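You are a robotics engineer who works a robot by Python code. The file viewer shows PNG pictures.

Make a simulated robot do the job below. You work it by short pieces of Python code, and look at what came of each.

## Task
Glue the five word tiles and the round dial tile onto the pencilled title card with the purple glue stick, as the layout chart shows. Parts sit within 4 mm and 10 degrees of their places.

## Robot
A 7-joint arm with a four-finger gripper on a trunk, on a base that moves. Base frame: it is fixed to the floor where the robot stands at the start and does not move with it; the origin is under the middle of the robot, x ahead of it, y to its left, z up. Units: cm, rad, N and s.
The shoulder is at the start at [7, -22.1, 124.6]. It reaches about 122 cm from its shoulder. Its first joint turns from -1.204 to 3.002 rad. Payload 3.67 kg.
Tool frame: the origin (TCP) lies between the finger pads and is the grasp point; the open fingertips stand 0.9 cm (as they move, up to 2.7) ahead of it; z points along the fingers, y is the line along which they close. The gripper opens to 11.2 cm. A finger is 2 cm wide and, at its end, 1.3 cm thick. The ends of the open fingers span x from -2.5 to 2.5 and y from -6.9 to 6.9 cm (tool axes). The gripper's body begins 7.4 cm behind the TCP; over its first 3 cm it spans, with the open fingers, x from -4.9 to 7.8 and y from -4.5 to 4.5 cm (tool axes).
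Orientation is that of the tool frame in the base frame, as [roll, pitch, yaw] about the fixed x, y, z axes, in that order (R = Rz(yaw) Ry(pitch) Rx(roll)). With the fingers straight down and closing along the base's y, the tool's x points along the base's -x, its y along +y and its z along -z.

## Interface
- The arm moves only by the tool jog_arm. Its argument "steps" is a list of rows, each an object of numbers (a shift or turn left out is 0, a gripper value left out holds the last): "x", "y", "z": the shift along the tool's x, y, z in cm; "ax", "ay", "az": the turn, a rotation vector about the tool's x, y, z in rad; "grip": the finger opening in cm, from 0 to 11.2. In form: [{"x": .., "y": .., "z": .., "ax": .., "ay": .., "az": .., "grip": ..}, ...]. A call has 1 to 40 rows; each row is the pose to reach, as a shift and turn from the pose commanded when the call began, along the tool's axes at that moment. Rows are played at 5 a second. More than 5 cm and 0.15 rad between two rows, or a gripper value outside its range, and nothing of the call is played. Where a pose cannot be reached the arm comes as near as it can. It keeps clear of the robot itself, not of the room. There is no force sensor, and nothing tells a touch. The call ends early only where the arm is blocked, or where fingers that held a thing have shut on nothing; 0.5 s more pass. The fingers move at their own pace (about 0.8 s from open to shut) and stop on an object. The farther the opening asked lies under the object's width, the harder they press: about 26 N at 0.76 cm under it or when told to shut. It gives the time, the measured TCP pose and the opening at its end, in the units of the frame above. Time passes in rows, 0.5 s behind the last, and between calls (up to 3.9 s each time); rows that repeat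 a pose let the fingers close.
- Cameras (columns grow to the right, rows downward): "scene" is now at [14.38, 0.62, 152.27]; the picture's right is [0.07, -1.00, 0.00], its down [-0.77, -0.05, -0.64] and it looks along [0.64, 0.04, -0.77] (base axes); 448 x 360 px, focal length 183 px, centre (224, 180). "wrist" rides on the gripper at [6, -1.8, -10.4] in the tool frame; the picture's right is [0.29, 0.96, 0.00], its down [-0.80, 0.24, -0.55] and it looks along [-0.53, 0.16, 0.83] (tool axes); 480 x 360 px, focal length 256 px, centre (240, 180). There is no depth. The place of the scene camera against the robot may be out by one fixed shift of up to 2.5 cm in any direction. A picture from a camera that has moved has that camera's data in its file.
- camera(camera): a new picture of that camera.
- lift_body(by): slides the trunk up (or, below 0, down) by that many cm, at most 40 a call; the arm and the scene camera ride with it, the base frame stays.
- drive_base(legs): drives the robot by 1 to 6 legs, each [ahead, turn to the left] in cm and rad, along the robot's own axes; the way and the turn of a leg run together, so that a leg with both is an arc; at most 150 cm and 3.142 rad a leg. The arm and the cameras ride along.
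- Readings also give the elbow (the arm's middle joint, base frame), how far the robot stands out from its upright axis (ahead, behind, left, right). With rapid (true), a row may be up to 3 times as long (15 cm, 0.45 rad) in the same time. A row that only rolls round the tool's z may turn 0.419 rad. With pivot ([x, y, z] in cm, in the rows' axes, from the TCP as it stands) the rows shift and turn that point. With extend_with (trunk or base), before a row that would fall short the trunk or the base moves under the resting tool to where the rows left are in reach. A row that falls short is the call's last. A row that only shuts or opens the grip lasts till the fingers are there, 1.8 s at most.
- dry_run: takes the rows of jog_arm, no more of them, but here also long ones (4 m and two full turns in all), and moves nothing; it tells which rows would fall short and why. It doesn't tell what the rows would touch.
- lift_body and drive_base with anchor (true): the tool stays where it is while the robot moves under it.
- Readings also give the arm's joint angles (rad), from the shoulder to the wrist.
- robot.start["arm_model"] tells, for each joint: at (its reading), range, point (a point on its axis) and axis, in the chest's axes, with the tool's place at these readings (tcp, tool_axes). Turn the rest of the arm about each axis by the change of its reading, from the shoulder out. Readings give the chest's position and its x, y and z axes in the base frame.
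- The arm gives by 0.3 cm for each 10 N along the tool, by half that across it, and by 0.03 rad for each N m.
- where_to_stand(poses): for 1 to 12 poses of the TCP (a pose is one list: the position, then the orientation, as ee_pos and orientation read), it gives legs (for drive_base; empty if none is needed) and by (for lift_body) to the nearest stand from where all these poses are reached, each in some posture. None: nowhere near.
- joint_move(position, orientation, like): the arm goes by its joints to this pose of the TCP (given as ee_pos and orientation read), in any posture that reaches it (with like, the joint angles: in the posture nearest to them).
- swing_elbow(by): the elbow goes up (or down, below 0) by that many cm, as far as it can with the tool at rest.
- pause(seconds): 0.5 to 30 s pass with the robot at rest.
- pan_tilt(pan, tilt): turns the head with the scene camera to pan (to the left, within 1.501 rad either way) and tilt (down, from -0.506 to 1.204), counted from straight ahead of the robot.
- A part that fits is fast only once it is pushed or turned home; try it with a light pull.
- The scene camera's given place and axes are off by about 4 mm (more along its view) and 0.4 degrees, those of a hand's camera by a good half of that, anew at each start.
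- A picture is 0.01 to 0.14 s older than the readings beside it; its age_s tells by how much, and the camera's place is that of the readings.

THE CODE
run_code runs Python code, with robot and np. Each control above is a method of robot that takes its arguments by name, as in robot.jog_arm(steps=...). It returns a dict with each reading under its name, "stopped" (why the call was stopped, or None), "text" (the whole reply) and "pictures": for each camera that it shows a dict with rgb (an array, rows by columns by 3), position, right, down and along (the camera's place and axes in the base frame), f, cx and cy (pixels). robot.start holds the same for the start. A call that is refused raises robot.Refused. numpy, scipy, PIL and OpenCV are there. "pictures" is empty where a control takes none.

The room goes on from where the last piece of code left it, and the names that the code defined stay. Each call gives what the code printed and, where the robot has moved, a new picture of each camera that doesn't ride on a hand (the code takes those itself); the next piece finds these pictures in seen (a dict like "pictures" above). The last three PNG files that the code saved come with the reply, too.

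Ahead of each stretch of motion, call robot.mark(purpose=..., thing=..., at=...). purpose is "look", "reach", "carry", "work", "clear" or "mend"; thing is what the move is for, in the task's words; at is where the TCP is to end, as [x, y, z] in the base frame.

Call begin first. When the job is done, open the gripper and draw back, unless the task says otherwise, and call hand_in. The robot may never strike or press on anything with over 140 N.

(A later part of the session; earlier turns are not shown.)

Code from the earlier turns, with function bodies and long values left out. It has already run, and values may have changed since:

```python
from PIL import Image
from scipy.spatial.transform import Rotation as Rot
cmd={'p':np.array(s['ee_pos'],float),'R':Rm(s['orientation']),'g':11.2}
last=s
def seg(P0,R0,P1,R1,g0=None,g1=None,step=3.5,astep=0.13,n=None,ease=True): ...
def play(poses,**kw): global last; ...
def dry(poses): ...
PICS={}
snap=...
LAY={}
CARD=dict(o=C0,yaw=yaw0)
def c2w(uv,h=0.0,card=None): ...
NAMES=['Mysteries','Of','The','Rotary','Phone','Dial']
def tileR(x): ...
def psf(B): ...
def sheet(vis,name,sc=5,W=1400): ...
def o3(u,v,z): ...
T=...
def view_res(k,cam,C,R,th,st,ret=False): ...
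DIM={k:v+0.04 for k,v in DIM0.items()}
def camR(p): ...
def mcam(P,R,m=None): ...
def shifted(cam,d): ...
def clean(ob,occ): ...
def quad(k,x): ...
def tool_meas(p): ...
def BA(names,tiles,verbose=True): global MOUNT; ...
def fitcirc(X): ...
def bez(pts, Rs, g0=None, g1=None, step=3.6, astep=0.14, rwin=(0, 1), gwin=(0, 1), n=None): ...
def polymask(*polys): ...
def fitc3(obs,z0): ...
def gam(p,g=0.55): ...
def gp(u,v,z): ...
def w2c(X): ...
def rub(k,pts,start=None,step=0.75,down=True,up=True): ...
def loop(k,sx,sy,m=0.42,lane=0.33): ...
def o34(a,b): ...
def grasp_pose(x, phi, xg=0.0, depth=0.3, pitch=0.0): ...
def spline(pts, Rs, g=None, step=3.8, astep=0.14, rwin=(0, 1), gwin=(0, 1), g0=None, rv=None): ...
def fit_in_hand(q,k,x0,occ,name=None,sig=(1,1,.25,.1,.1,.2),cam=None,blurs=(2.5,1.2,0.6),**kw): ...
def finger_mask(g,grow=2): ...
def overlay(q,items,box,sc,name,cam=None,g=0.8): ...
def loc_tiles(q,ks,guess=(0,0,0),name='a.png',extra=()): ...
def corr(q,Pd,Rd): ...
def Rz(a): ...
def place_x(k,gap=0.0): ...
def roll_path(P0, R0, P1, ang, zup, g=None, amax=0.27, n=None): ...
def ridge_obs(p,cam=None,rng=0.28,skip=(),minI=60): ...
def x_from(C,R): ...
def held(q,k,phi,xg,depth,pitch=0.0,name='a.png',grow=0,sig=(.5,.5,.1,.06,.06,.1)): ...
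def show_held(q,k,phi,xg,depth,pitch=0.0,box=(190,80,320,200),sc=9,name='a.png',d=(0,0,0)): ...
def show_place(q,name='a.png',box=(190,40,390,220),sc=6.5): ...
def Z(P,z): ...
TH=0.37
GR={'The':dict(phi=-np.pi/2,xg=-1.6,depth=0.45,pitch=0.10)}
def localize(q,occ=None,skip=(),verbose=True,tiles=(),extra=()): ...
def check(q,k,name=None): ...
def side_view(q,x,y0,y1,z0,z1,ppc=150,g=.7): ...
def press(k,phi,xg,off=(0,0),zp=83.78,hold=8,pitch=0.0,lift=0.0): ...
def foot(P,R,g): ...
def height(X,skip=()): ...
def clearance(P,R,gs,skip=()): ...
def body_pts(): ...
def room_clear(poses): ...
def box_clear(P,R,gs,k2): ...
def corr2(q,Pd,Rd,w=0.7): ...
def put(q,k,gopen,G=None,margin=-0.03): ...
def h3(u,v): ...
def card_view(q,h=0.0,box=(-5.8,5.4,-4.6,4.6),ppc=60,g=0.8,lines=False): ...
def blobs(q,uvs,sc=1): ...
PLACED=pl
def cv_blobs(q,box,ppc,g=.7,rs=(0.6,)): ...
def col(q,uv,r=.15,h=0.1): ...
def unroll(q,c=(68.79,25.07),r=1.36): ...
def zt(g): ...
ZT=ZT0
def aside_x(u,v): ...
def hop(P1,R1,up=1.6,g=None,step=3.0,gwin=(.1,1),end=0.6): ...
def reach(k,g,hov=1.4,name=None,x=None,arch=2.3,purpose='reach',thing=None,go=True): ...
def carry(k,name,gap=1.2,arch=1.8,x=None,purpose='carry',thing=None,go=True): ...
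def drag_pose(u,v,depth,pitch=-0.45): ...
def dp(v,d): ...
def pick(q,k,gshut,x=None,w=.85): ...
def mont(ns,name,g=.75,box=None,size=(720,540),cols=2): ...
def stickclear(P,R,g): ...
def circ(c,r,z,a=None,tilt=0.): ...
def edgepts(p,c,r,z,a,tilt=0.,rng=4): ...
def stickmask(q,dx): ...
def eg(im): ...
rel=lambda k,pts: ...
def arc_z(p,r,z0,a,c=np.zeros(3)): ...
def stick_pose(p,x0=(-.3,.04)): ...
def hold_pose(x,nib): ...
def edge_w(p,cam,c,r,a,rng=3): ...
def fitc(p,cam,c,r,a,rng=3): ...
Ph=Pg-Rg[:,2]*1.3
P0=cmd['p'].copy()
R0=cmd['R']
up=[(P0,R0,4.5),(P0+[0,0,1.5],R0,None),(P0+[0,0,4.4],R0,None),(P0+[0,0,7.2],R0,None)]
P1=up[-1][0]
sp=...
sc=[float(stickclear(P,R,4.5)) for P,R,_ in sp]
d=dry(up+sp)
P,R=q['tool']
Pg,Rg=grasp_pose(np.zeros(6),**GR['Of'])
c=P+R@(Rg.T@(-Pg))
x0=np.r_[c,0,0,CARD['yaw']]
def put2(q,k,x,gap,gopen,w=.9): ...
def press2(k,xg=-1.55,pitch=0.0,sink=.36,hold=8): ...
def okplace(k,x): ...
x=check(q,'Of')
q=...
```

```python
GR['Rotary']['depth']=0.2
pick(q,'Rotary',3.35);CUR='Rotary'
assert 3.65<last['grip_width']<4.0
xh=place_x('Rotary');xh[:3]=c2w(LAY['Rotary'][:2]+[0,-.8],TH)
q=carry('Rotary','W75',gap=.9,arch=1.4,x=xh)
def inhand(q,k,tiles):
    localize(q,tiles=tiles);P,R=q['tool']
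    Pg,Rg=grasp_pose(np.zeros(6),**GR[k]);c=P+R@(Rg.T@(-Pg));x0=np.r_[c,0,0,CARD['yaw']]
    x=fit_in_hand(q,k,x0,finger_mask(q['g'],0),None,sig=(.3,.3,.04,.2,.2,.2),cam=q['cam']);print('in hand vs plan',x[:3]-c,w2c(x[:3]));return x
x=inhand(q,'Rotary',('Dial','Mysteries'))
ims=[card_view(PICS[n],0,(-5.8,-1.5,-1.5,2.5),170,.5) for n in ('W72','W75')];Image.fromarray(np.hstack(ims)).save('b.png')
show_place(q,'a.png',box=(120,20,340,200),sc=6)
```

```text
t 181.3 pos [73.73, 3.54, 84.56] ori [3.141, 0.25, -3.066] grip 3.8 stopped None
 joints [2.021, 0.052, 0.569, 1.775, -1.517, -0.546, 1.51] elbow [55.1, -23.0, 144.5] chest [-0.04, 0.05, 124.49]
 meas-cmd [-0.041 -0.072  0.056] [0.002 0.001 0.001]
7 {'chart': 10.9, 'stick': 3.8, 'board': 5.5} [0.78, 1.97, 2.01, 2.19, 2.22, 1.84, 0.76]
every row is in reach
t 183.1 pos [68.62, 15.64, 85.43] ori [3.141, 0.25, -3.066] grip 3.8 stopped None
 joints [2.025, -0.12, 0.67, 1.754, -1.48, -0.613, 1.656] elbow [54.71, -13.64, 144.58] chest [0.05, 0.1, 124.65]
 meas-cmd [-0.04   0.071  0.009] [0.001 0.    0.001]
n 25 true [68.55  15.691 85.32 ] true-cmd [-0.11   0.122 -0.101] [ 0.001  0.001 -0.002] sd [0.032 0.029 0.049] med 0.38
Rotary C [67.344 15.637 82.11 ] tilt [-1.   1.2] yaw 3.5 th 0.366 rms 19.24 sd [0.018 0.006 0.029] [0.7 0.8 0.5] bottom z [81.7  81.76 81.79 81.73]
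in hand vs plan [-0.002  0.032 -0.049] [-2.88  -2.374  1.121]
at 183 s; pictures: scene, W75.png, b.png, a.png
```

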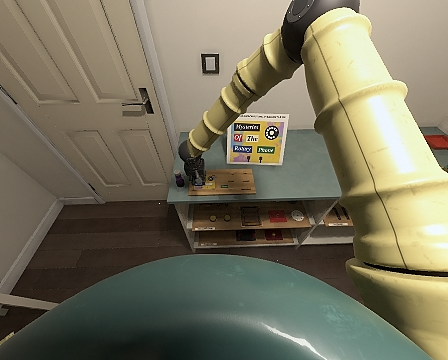

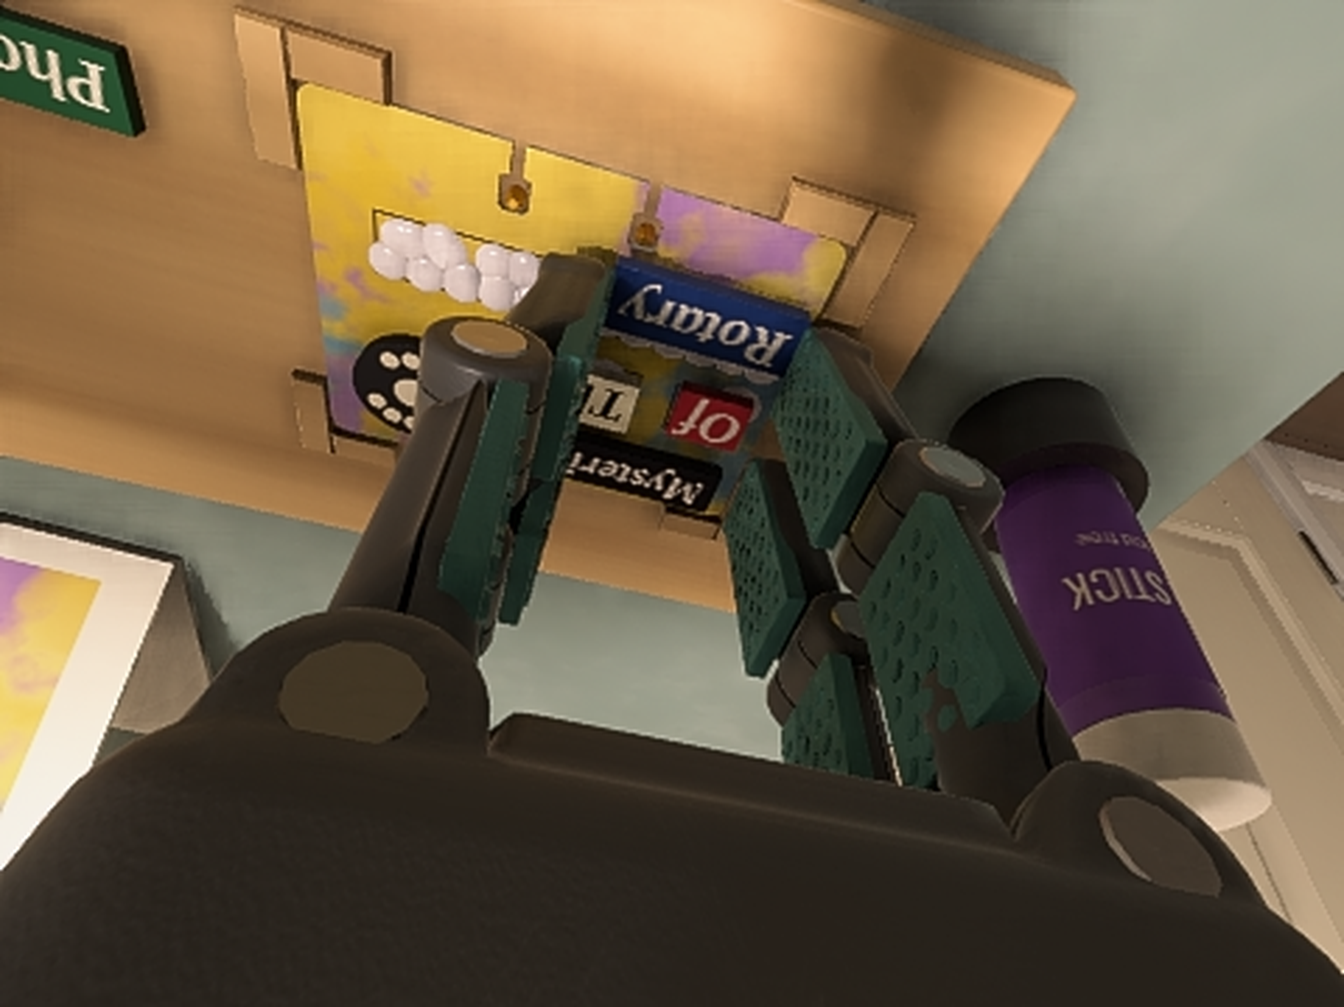

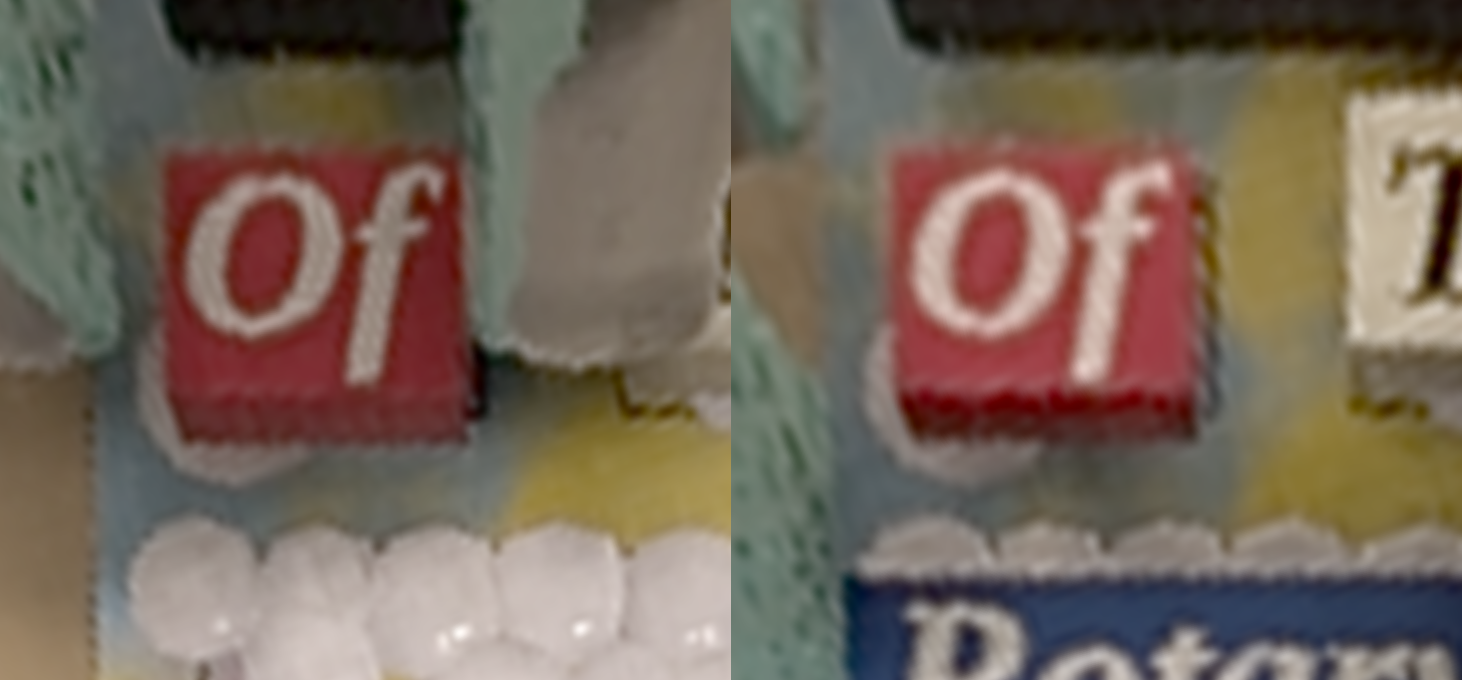

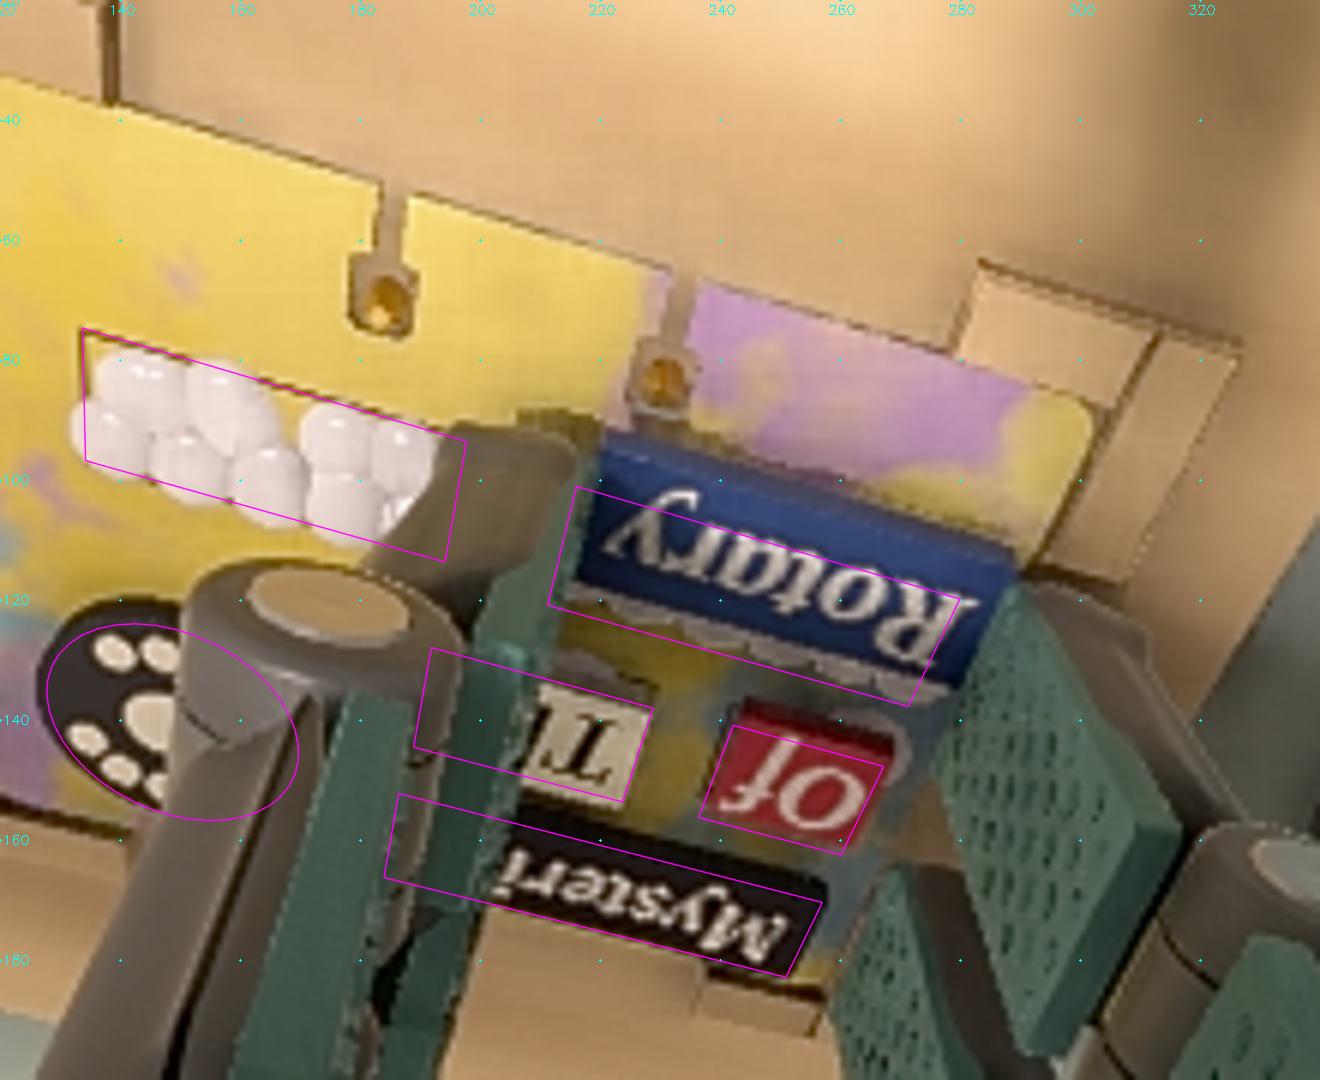

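```python
put2(q,'Rotary',x,.03,4.5,w=.92)
q=snap('W76',scale=0,n=10);localize(q,tiles=('Dial','Mysteries','Of'));x=check(q,'Rotary');show_place(q,'a.png',box=(170,60,320,190),sc=7)
GR['Phone']=dict(phi=-np.pi/2,xg=2.0,depth=0.2,pitch=-0.25)
if okplace('Rotary',x):
    PLACED['Rotary']=np.r_[x[:2],CARD['o'][2]+TH,0,0,x[5]];CUR=None
    press2('Rotary',xg=-1.65,pitch=0.01);snap('W77',scale=2,n=6)
    q=reach('Phone',4.5,1.2,'W78',arch=1.8)
    localize(q,tiles=('The','Mysteries','Dial'));q['card_tool']=q['tool'];loc_tiles(q,('Phone',),name=None)
```

```text
t 184.2 pos [69.43, 15.5, 84.71] ori [3.14, 0.248, -3.058] grip 4.52 stopped None
 joints [2.007, -0.12, 0.661, 1.728, -1.475, -0.607, 1.628] elbow [55.02, -13.44, 143.53] chest [0.04, 0.11, 124.65]
 meas-cmd [-0.068  0.012  0.01 ] [0.001 0.002 0.001]
n 23 true [69.489 15.583 84.501] true-cmd [-0.009  0.094 -0.199] [ 0.001  0.001 -0.002] sd [0.022 0.02  0.028] med 0.18
Rotary off (u,v) cm [-0.08  0.05] turn deg 0.5
{'chart': 16.8, 'stick': 3.5, 'board': 4.8}
t 186.9 pos [66.61, 15.59, 84.28] ori [-3.141, -0.006, -3.059] grip 0.0 stopped None
 joints [1.904, -0.026, 0.78, 1.658, -1.178, -0.794, 1.297] elbow [56.81, -18.06, 139.17] chest [-0.18, -0.05, 124.58]
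 meas-cmd [-0.073  0.1    0.515] [-0.    -0.004 -0.001]
7 {'chart': 14.8, 'stick': 3.5, 'board': 4.8} [0.32, 1.67, 2.43, 2.52, 2.26, 1.8, 0.86] {'rest': 0.23, 'board': 0.02}
every row is in reach
t 188.8 pos [68.43, 3.33, 85.69] ori [-3.138, 0.245, -3.076] grip 4.49 stopped None
 joints [2.087, 0.026, 0.546, 1.909, -1.616, -0.518, 1.693] elbow [53.97, -21.77, 147.61] chest [-0.14, -0.01, 124.6]
 meas-cmd [-0.172  0.175  0.091] [-0.004  0.005  0.002]
n 8 true [68.416  2.909 85.701] true-cmd [-0.186 -0.245  0.102] [0.    0.001 0.   ] sd [0.056 0.051 0.07 ] med 0.17
Phone C [67.701  3.098 81.272] tilt [-0.  -0.8] yaw 3.6 th 0.352 rms 12.43 sd [0.021 0.007 0.035] [0.7 0.9 0.4] bottom z [80.93 80.93 80.91 80.91]
true-cmd [-0.152 -0.006  0.011] [-0.001  0.003  0.   ] sd [0.049 0.026 0.075] rms 0.2
at 189 s; pictures: scene, a.png, W77.png, W78.png
```

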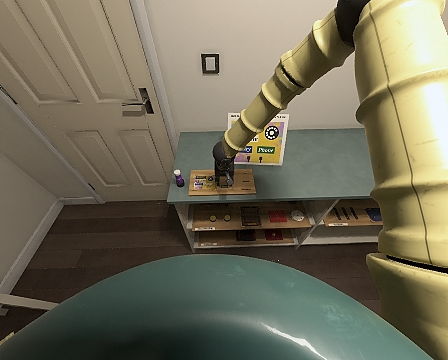

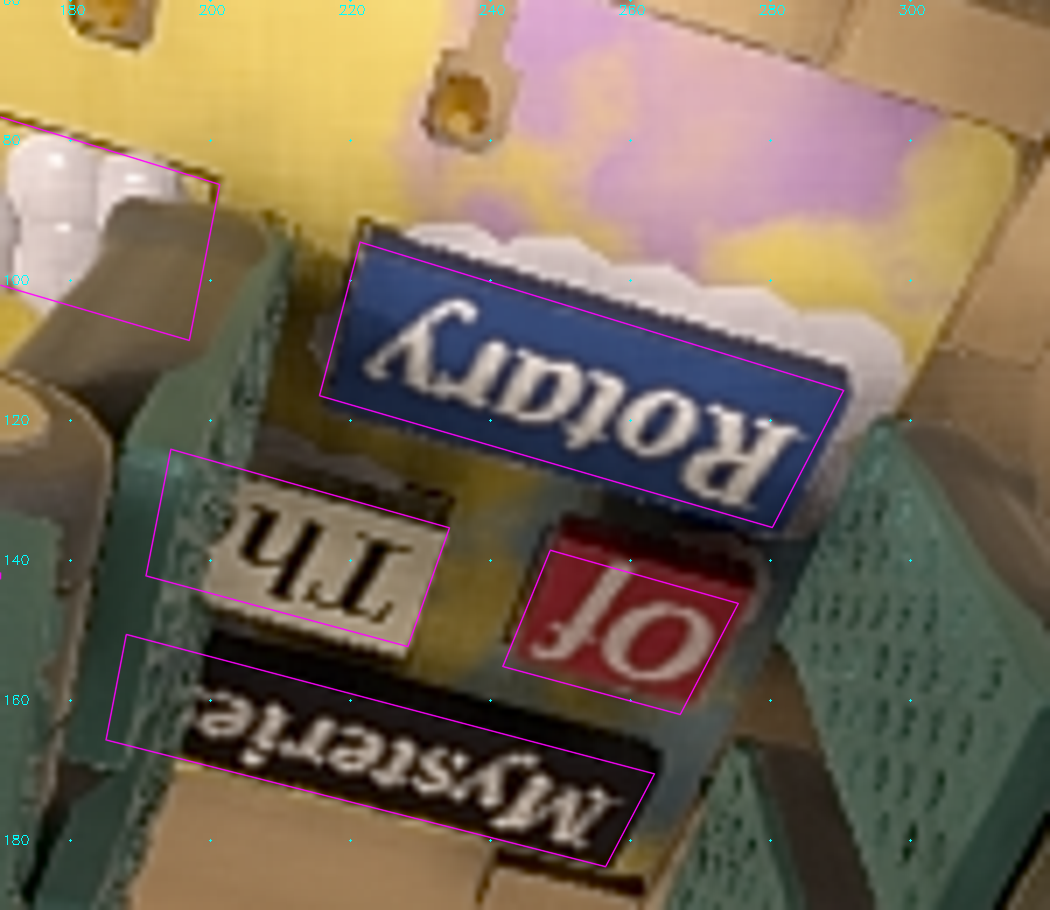

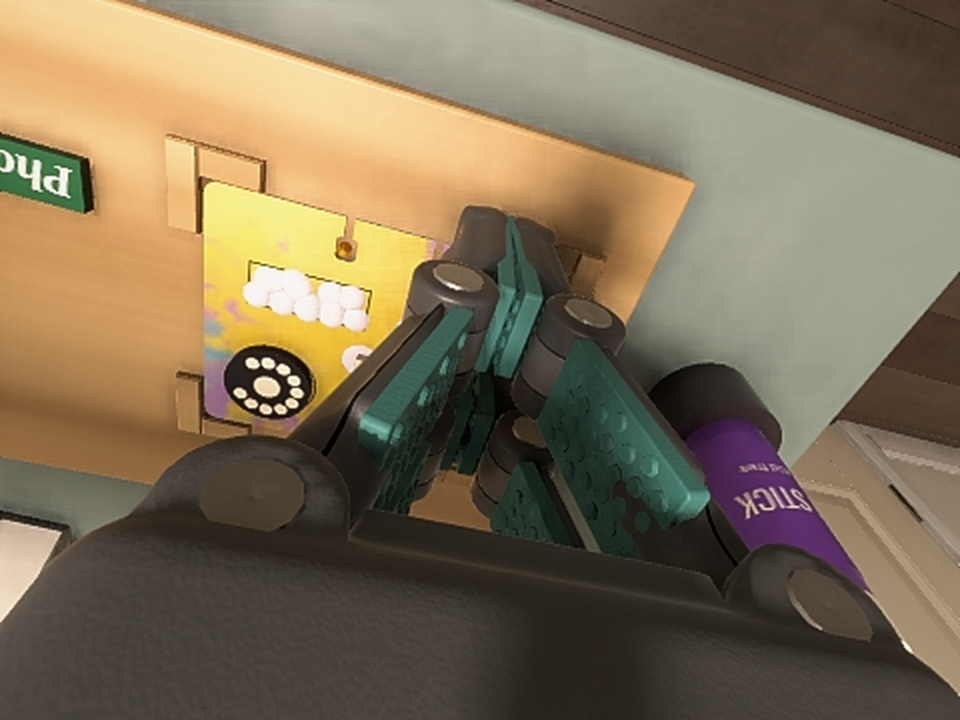

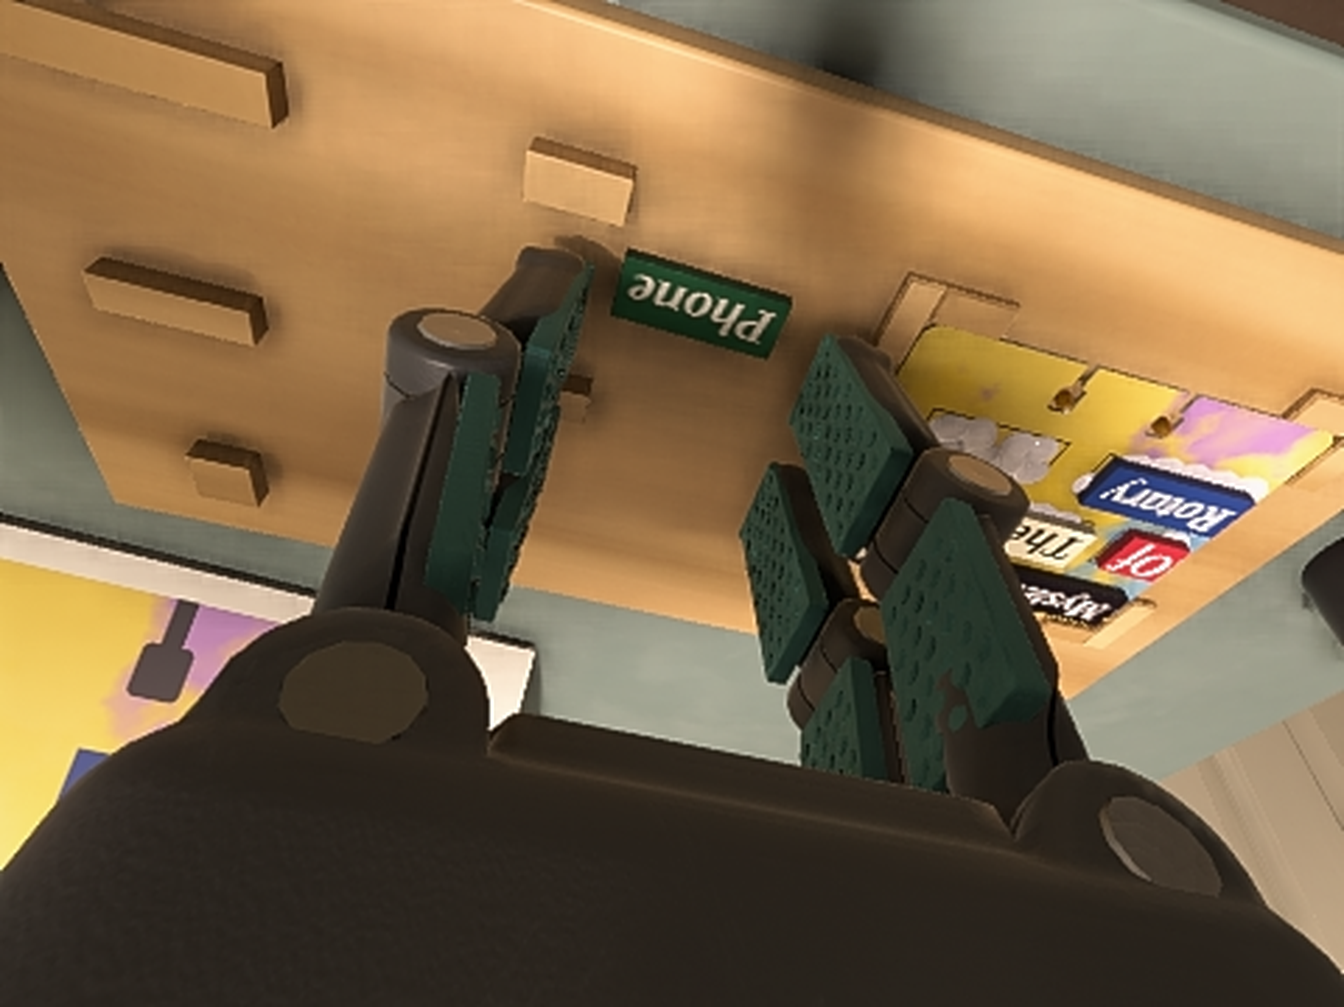

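```python
pick(q,'Phone',3.1);CUR='Phone'
assert 3.4<last['grip_width']<3.7
xh=place_x('Phone');xh[:3]=c2w(LAY['Phone'][:2]+[0.08,0],TH)
q=carry('Phone','W79',gap=1.1,arch=1.2,x=xh)
x=inhand(q,'Phone',('Dial','Rotary'))
show_place(q,'a.png',box=(170,40,400,220),sc=6)
```

```text
t 190.5 pos [68.96, 3.22, 84.56] ori [-3.139, 0.254, -3.075] grip 3.54 stopped None
 joints [2.065, 0.023, 0.541, 1.894, -1.655, -0.517, 1.721] elbow [54.46, -21.33, 146.44] chest [-0.01, 0.06, 124.6]
 meas-cmd [-0.067  0.042  0.133] [-0.003 -0.002  0.003]
5 {'chart': 14.8, 'stick': 8.7, 'board': 5.5} [0.71, 1.79, 2.32, 2.1, 0.75]
every row is in reach
t 192.0 pos [70.03, 10.83, 85.62] ori [3.141, 0.255, -3.069] grip 3.54 stopped None
 joints [2.044, -0.063, 0.62, 1.791, -1.51, -0.572, 1.637] elbow [54.28, -16.85, 145.66] chest [-0.01, 0.05, 124.64]
 meas-cmd [ 0.115 -0.014 -0.001] [ 0.001 -0.005 -0.002]
n 0 true [70.044 10.763 85.412] true-cmd [ 0.129 -0.081 -0.209] [ 0.002 -0.002 -0.006] sd [0.04  0.029 0.049] med 0.22
Phone C [68.895 10.713 82.256] tilt [0.2 1.6] yaw 4.0 th 0.375 rms 17.32 sd [0.019 0.007 0.03 ] [0.7 0.9 0.5] bottom z [81.87 81.85 81.89 81.91]
in hand vs plan [0.049 0.028 0.009] [ 2.146 -1.195  1.267]
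at 192 s; pictures: scene, W79.png, a.png
```

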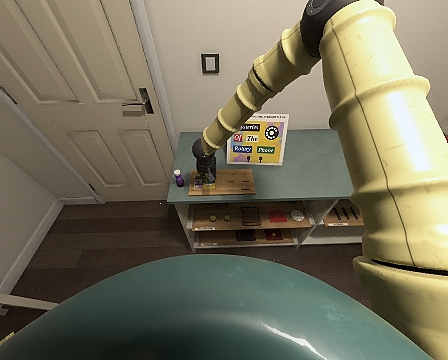

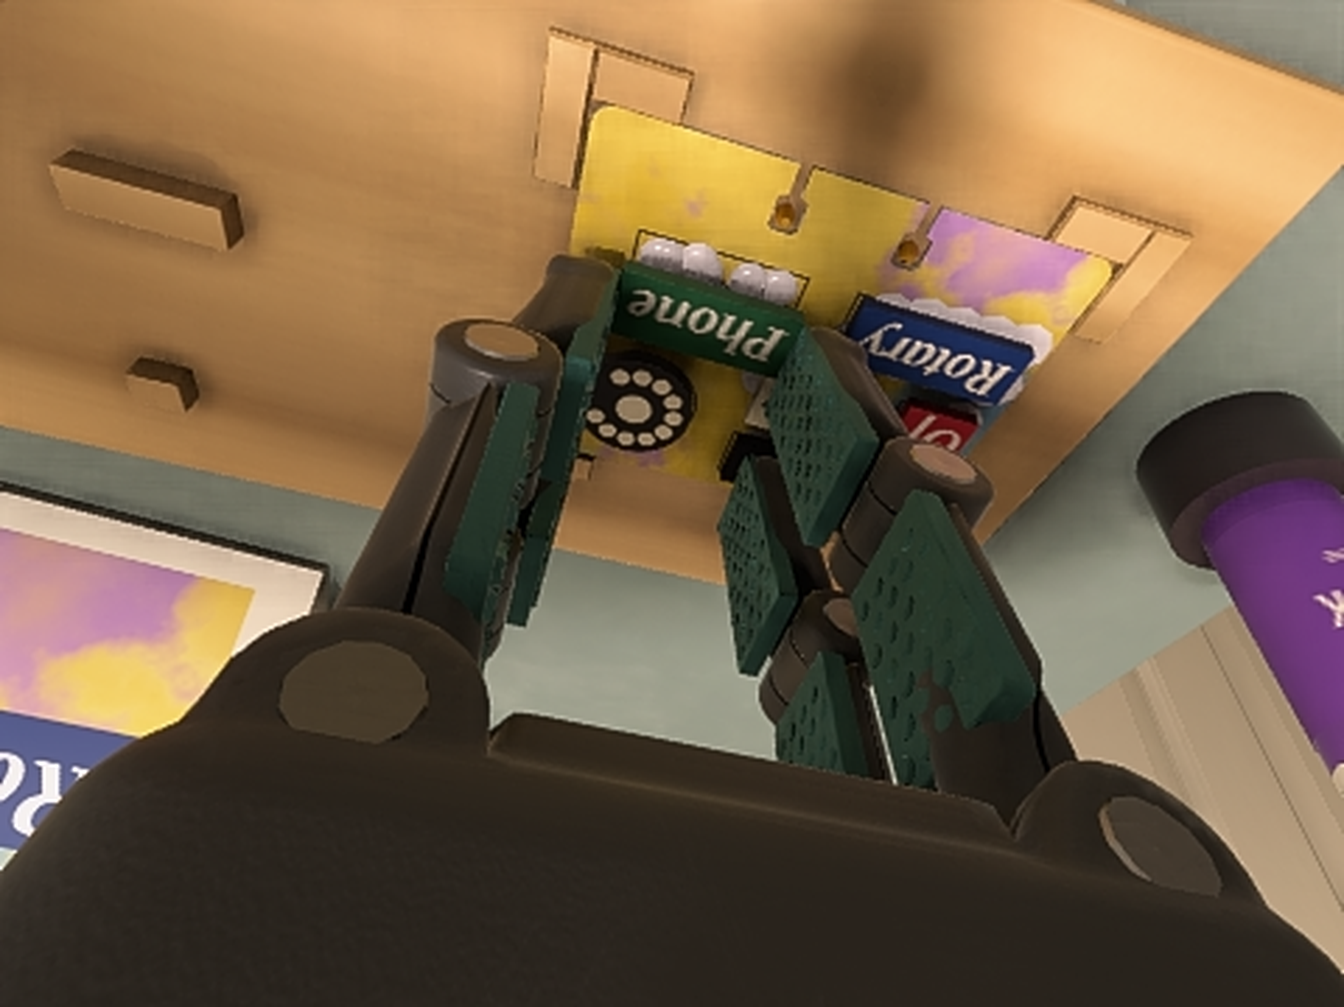

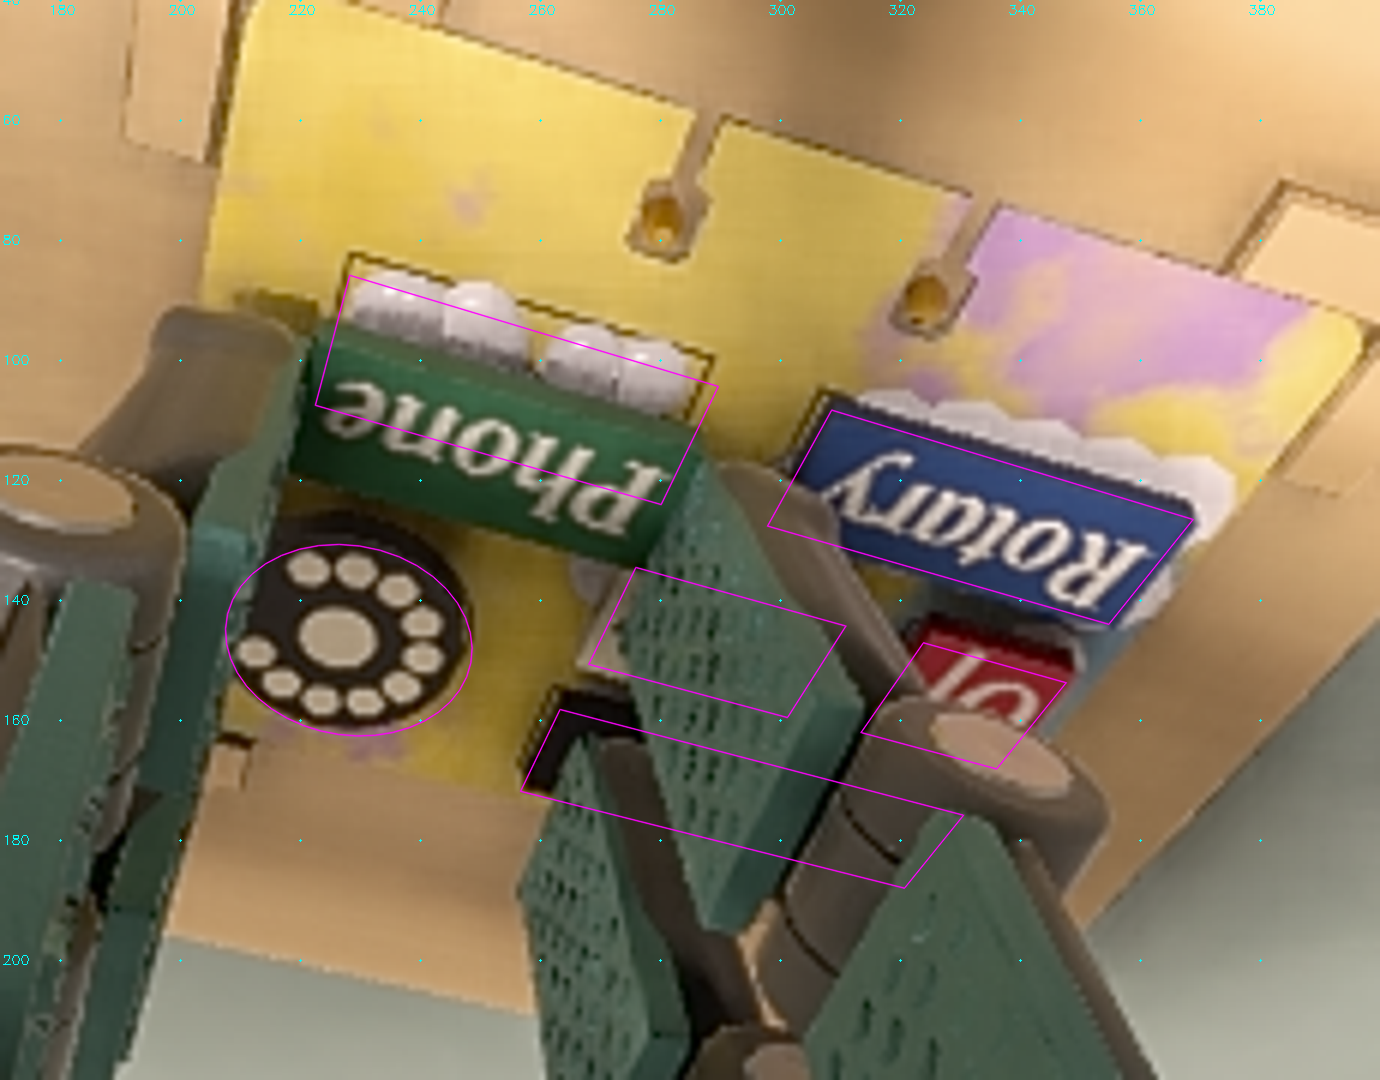

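```python
put2(q,'Phone',x,.28,4.1,w=.6)
q=snap('W80',scale=0,n=10);localize(q,tiles=('Dial','Rotary'));x=check(q,'Phone');show_place(q,'a.png',box=(180,50,390,200),sc=6.5)
if okplace('Phone',x):
    PLACED['Phone']=np.r_[x[:2],CARD['o'][2]+TH,0,0,x[5]];CUR=None
    press2('Phone',xg=-1.5,pitch=0.01);snap('W81',scale=2,n=6)
```

```text
t 193.0 pos [69.85, 10.9, 84.97] ori [3.141, 0.253, -3.067] grip 4.13 stopped None
 joints [2.037, -0.072, 0.613, 1.789, -1.518, -0.565, 1.649] elbow [54.41, -16.2, 145.24] chest [-0.02, 0.06, 124.64]
 meas-cmd [ 0.049 -0.02  -0.034] [ 0.001 -0.003 -0.003]
n 0 true [69.804 10.736 84.836] true-cmd [ 0.003 -0.183 -0.168] [ 0.001 -0.001 -0.006] sd [0.04  0.029 0.047] med 0.32
Phone off (u,v) cm [ 0.09 -0.15] turn deg -0.7
{'chart': 14.8, 'stick': 8.4, 'board': 4.8}
t 195.7 pos [66.95, 10.62, 84.27] ori [-3.137, -0.005, -3.081] grip 0.03 stopped None
 joints [1.936, 0.03, 0.73, 1.717, -1.183, -0.754, 1.29] elbow [56.47, -21.57, 140.52] chest [-0.08, -0.07, 124.6]
 meas-cmd [-0.144 -0.015  0.507] [-0.004 -0.005 -0.003]
at 196 s; pictures: scene, a.png, W81.png
```

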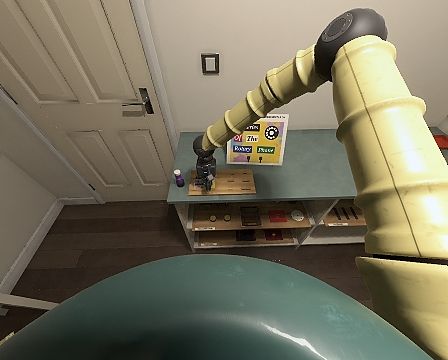

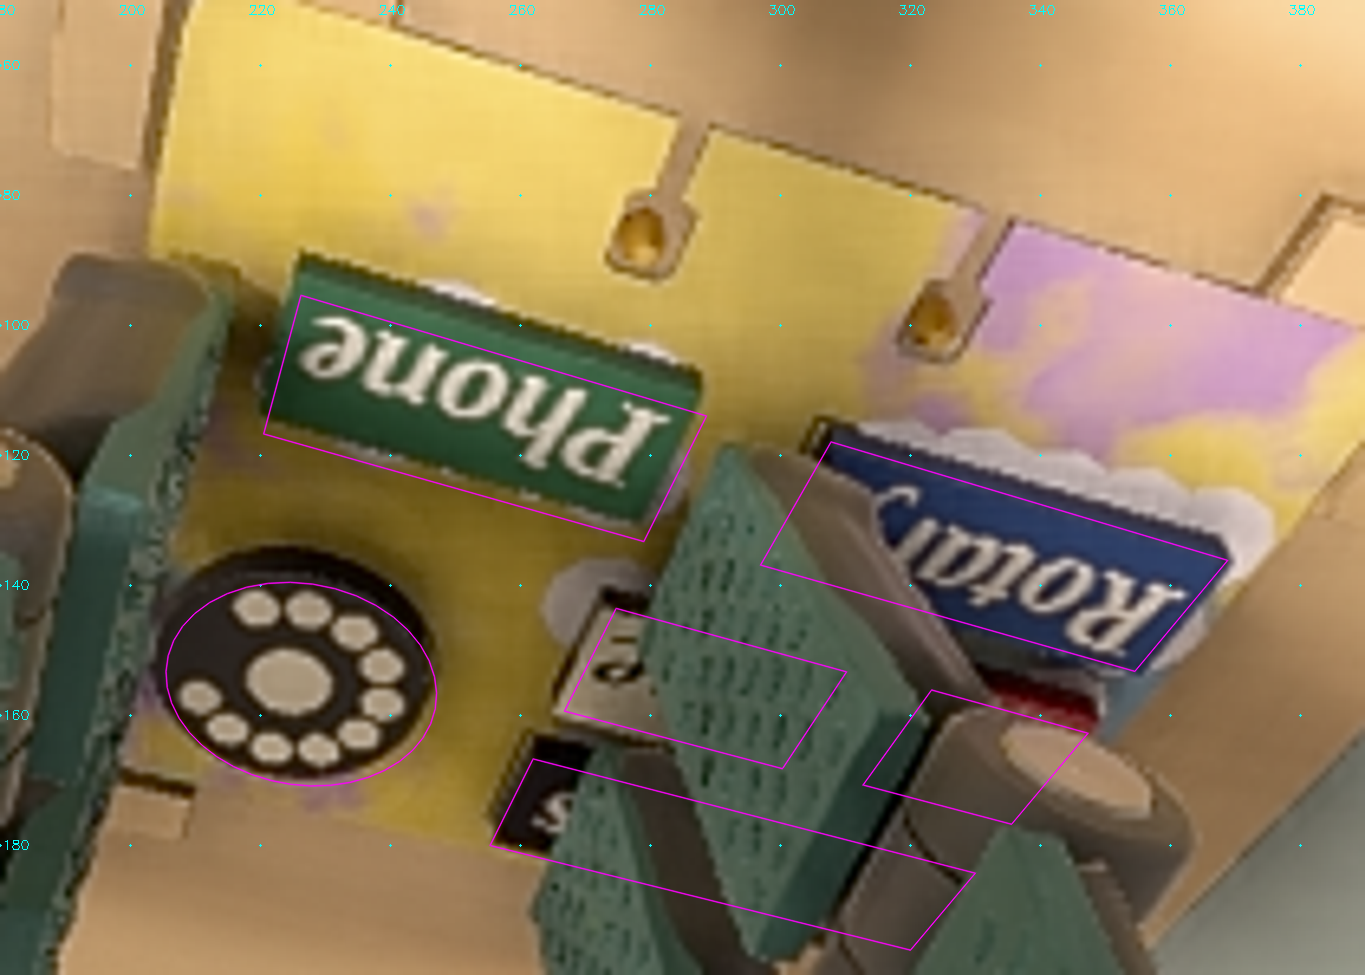

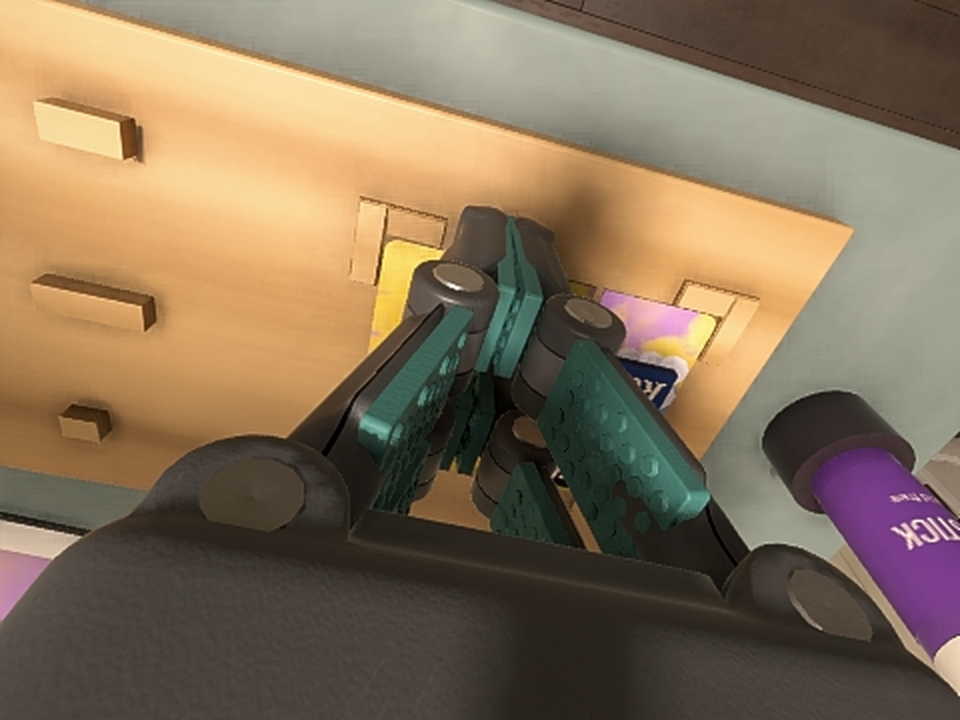

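```python
uM=w2c(PLACED['Mysteries'][:3]);uD=w2c(PLACED['Dial'][:3]);uL=uM[0]-(DIM['Mysteries'][0]-.04)/2;uR=uD[0]+2.70/2;print(uM,uD,uL,uR,uR-uL)
_,Rt=grasp_pose(place_x('Of'),-np.pi/2,0,0,-.2)
Pt=c2w([(uL+uR)/2,1.72],TH-.33)-Rt@[2.5,0,zt(uR-uL)];print(Pt)
P0=cmd['p']+[0,0,1.0];R0=cmd['R'];Ph=Pt+[0,0,.55]
ps=[(P0,R0,None),(P0+[.2,.1,.8],R0,None)]+[(P,R,9.9) for P,R,_ in seg(P0+[.2,.1,.8],R0,Z(Ph,85.9),Rt,n=4)]+[(Z(Ph,85.4),Rt,9.9),(Z(Ph,84.9),Rt,9.9),(Ph,Rt,9.9)]
print(room_clear(ps+[(Pt,Rt)]));d=dry(ps);assert 'every row' in d['text']
robot.mark(purpose='work',thing='light check that the glued tiles hold',at=Pt.tolist())
play(ps);q=snap('W82',scale=2.8,n=16)
localize(q,tiles=tuple(NAMES));X82={k:check(q,k) for k in NAMES}
Image.fromarray(card_view(q,TH,ppc=110,g=.7,lines=True)).save('a.png')
```

```text
[-2.277  2.874  0.37 ] [2.876 2.012 0.37 ] -4.785345251610801 4.22561561718225 9.01096086879305
[73.654 13.501 83.552]
{'chart': 11.8, 'stick': 5.8, 'board': 4.1}
every row is in reach
t 197.9 pos [73.65, 13.59, 84.27] ori [-3.137, 0.198, -3.066] grip 9.93 stopped None
 joints [1.953, -0.063, 0.67, 1.628, -1.346, -0.653, 1.417] elbow [55.98, -16.65, 141.26] chest [0.06, -0.02, 124.61]
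 meas-cmd [-0.004  0.089  0.168] [-0.005  0.002 -0.   ]
n 0 true [73.604 13.529 84.068] true-cmd [-0.051  0.028 -0.035] [-0.001  0.002 -0.009] sd [0.014 0.013 0.025] med 0.32
Mysteries off (u,v) cm [-0.07  0.  ] turn deg -0.6
Of off (u,v) cm [-0.07 -0.13] turn deg -0.9
The off (u,v) cm [0.06 0.09] turn deg -1.2
Rotary off (u,v) cm [-0.1   0.03] turn deg -0.0
Phone off (u,v) cm [ 0.09 -0.15] turn deg -0.4
Dial off (u,v) cm [ 0.14 -0.03] turn deg 1.9
at 198 s; pictures: scene, W82.png, a.png
```

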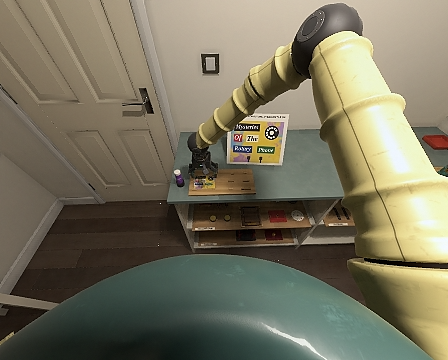

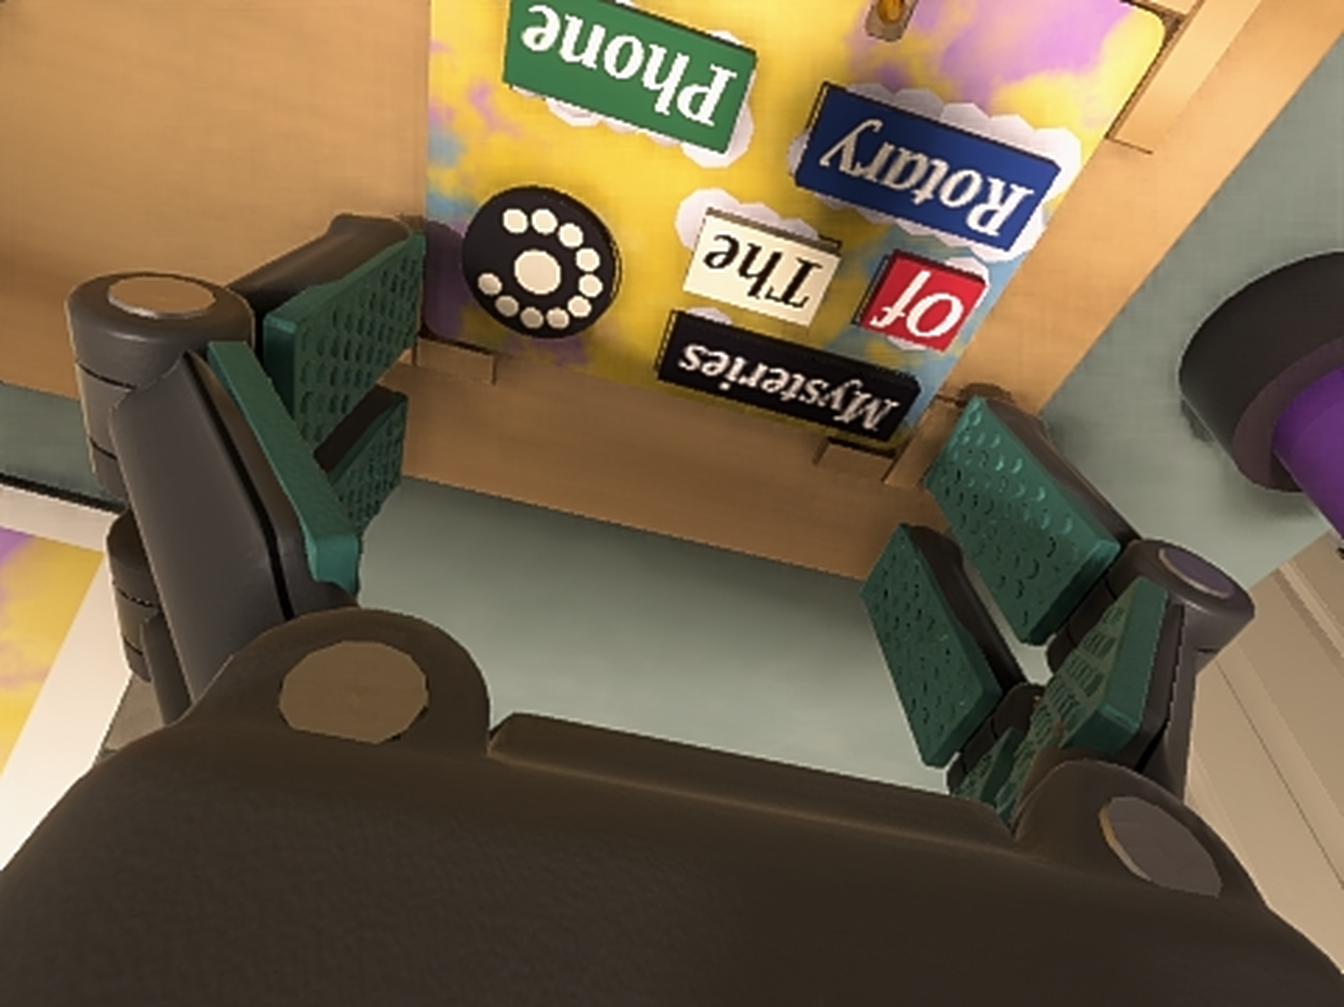

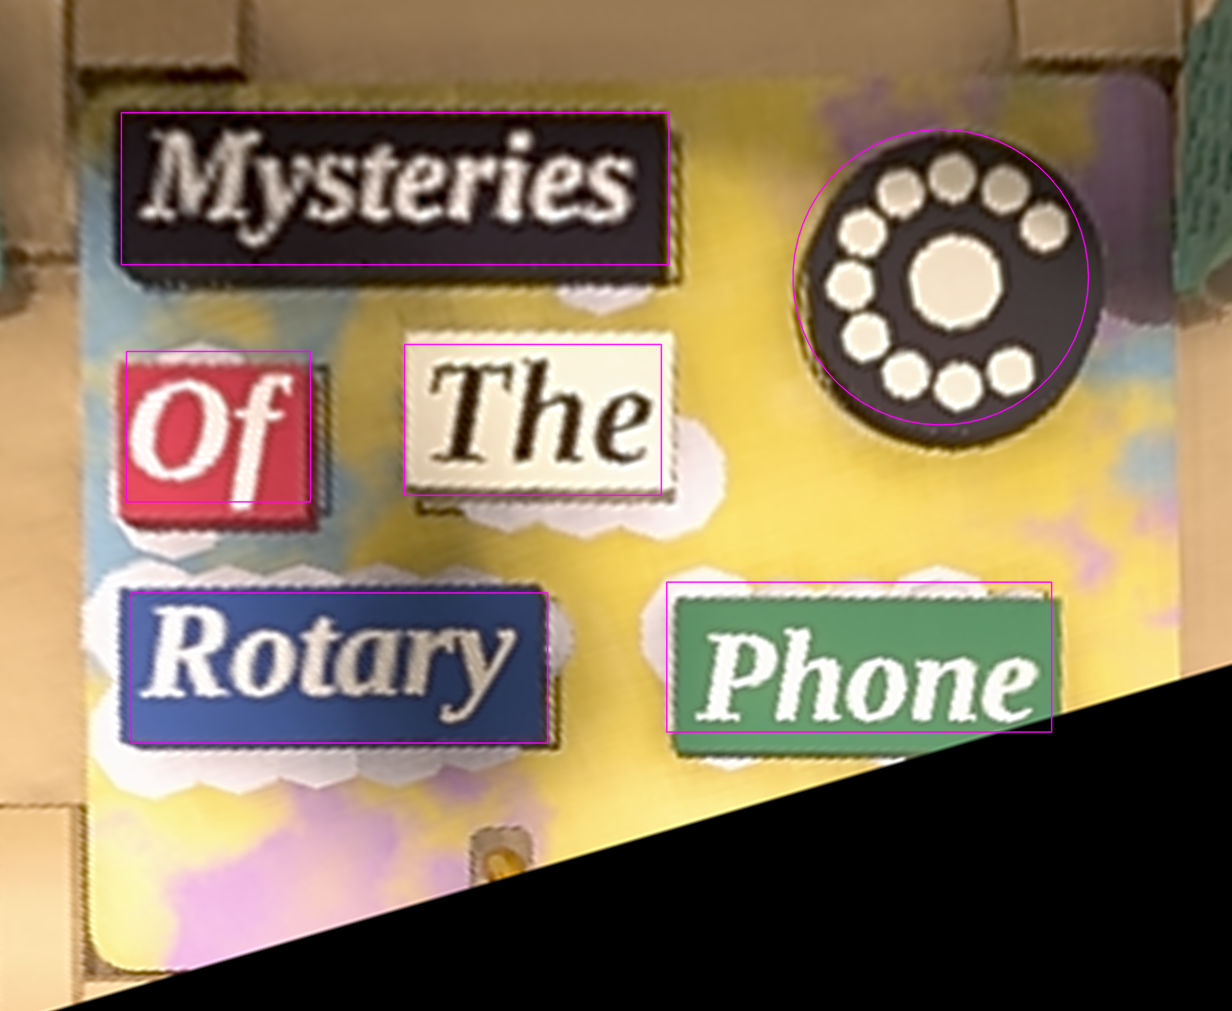

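```python
Pt2=Pt+[.03,-.02,0.0]
play([(Pt2,Rt,9.9),(Pt2,Rt,9.3),(Pt2,Rt,8.84)])
q=snap('W83',scale=2.8,n=16);q['contact']=True
localize(q,tiles=('Of','The','Rotary','Phone'));X83={k:check(q,k) for k in NAMES}
for k in NAMES: print(k,(w2c(X83[k][:3])-w2c(X82[k][:3]))[:2].round(3))
P,R=q['tool'];print([w2c(P+R@[2.5,s*last['grip_width']/2,zt(last['grip_width'])]) for s in (1,-1)])
Image.fromarray(np.vstack([card_view(PICS[n],TH,(-6.5,6,0,4.6),110,g=.6,lines=True) for n in ('W82','W83')])).save('a.png')
```

```text
t 198.9 pos [73.64, 13.49, 83.68] ori [3.141, 0.2, -3.065] grip 8.95 stopped None
 joints [1.948, -0.066, 0.665, 1.625, -1.347, -0.646, 1.419] elbow [56.23, -16.61, 140.8] chest [0.02, -0.04, 124.61]
 meas-cmd [-0.044  0.009  0.128] [0.001 0.    0.002]
n 0 true [73.567 13.454 83.542] true-cmd [-0.117 -0.027 -0.01 ] [-0.001  0.002 -0.007] sd [0.014 0.015 0.032] med 0.37
Mysteries off (u,v) cm [-0.07  0.01] turn deg -0.3
Of off (u,v) cm [-0.07 -0.13] turn deg -0.8
The off (u,v) cm [0.06 0.1 ] turn deg -1.0
Rotary off (u,v) cm [-0.1   0.03] turn deg 0.1
Phone off (u,v) cm [ 0.1  -0.14] turn deg -0.2
Dial off (u,v) cm [ 0.14 -0.01] turn deg 2.0
Mysteries [-0.003  0.006]
Of [-0.003  0.002]
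The [0.001 0.008]
Rotary [-0.001  0.003]
Phone [0.009 0.005]
Dial [0.008 0.016]
[array([-4.727,  1.662,  0.01 ]), array([4.223, 1.596, 0.018])]
at 199 s; pictures: scene, W83.png, a.png
```

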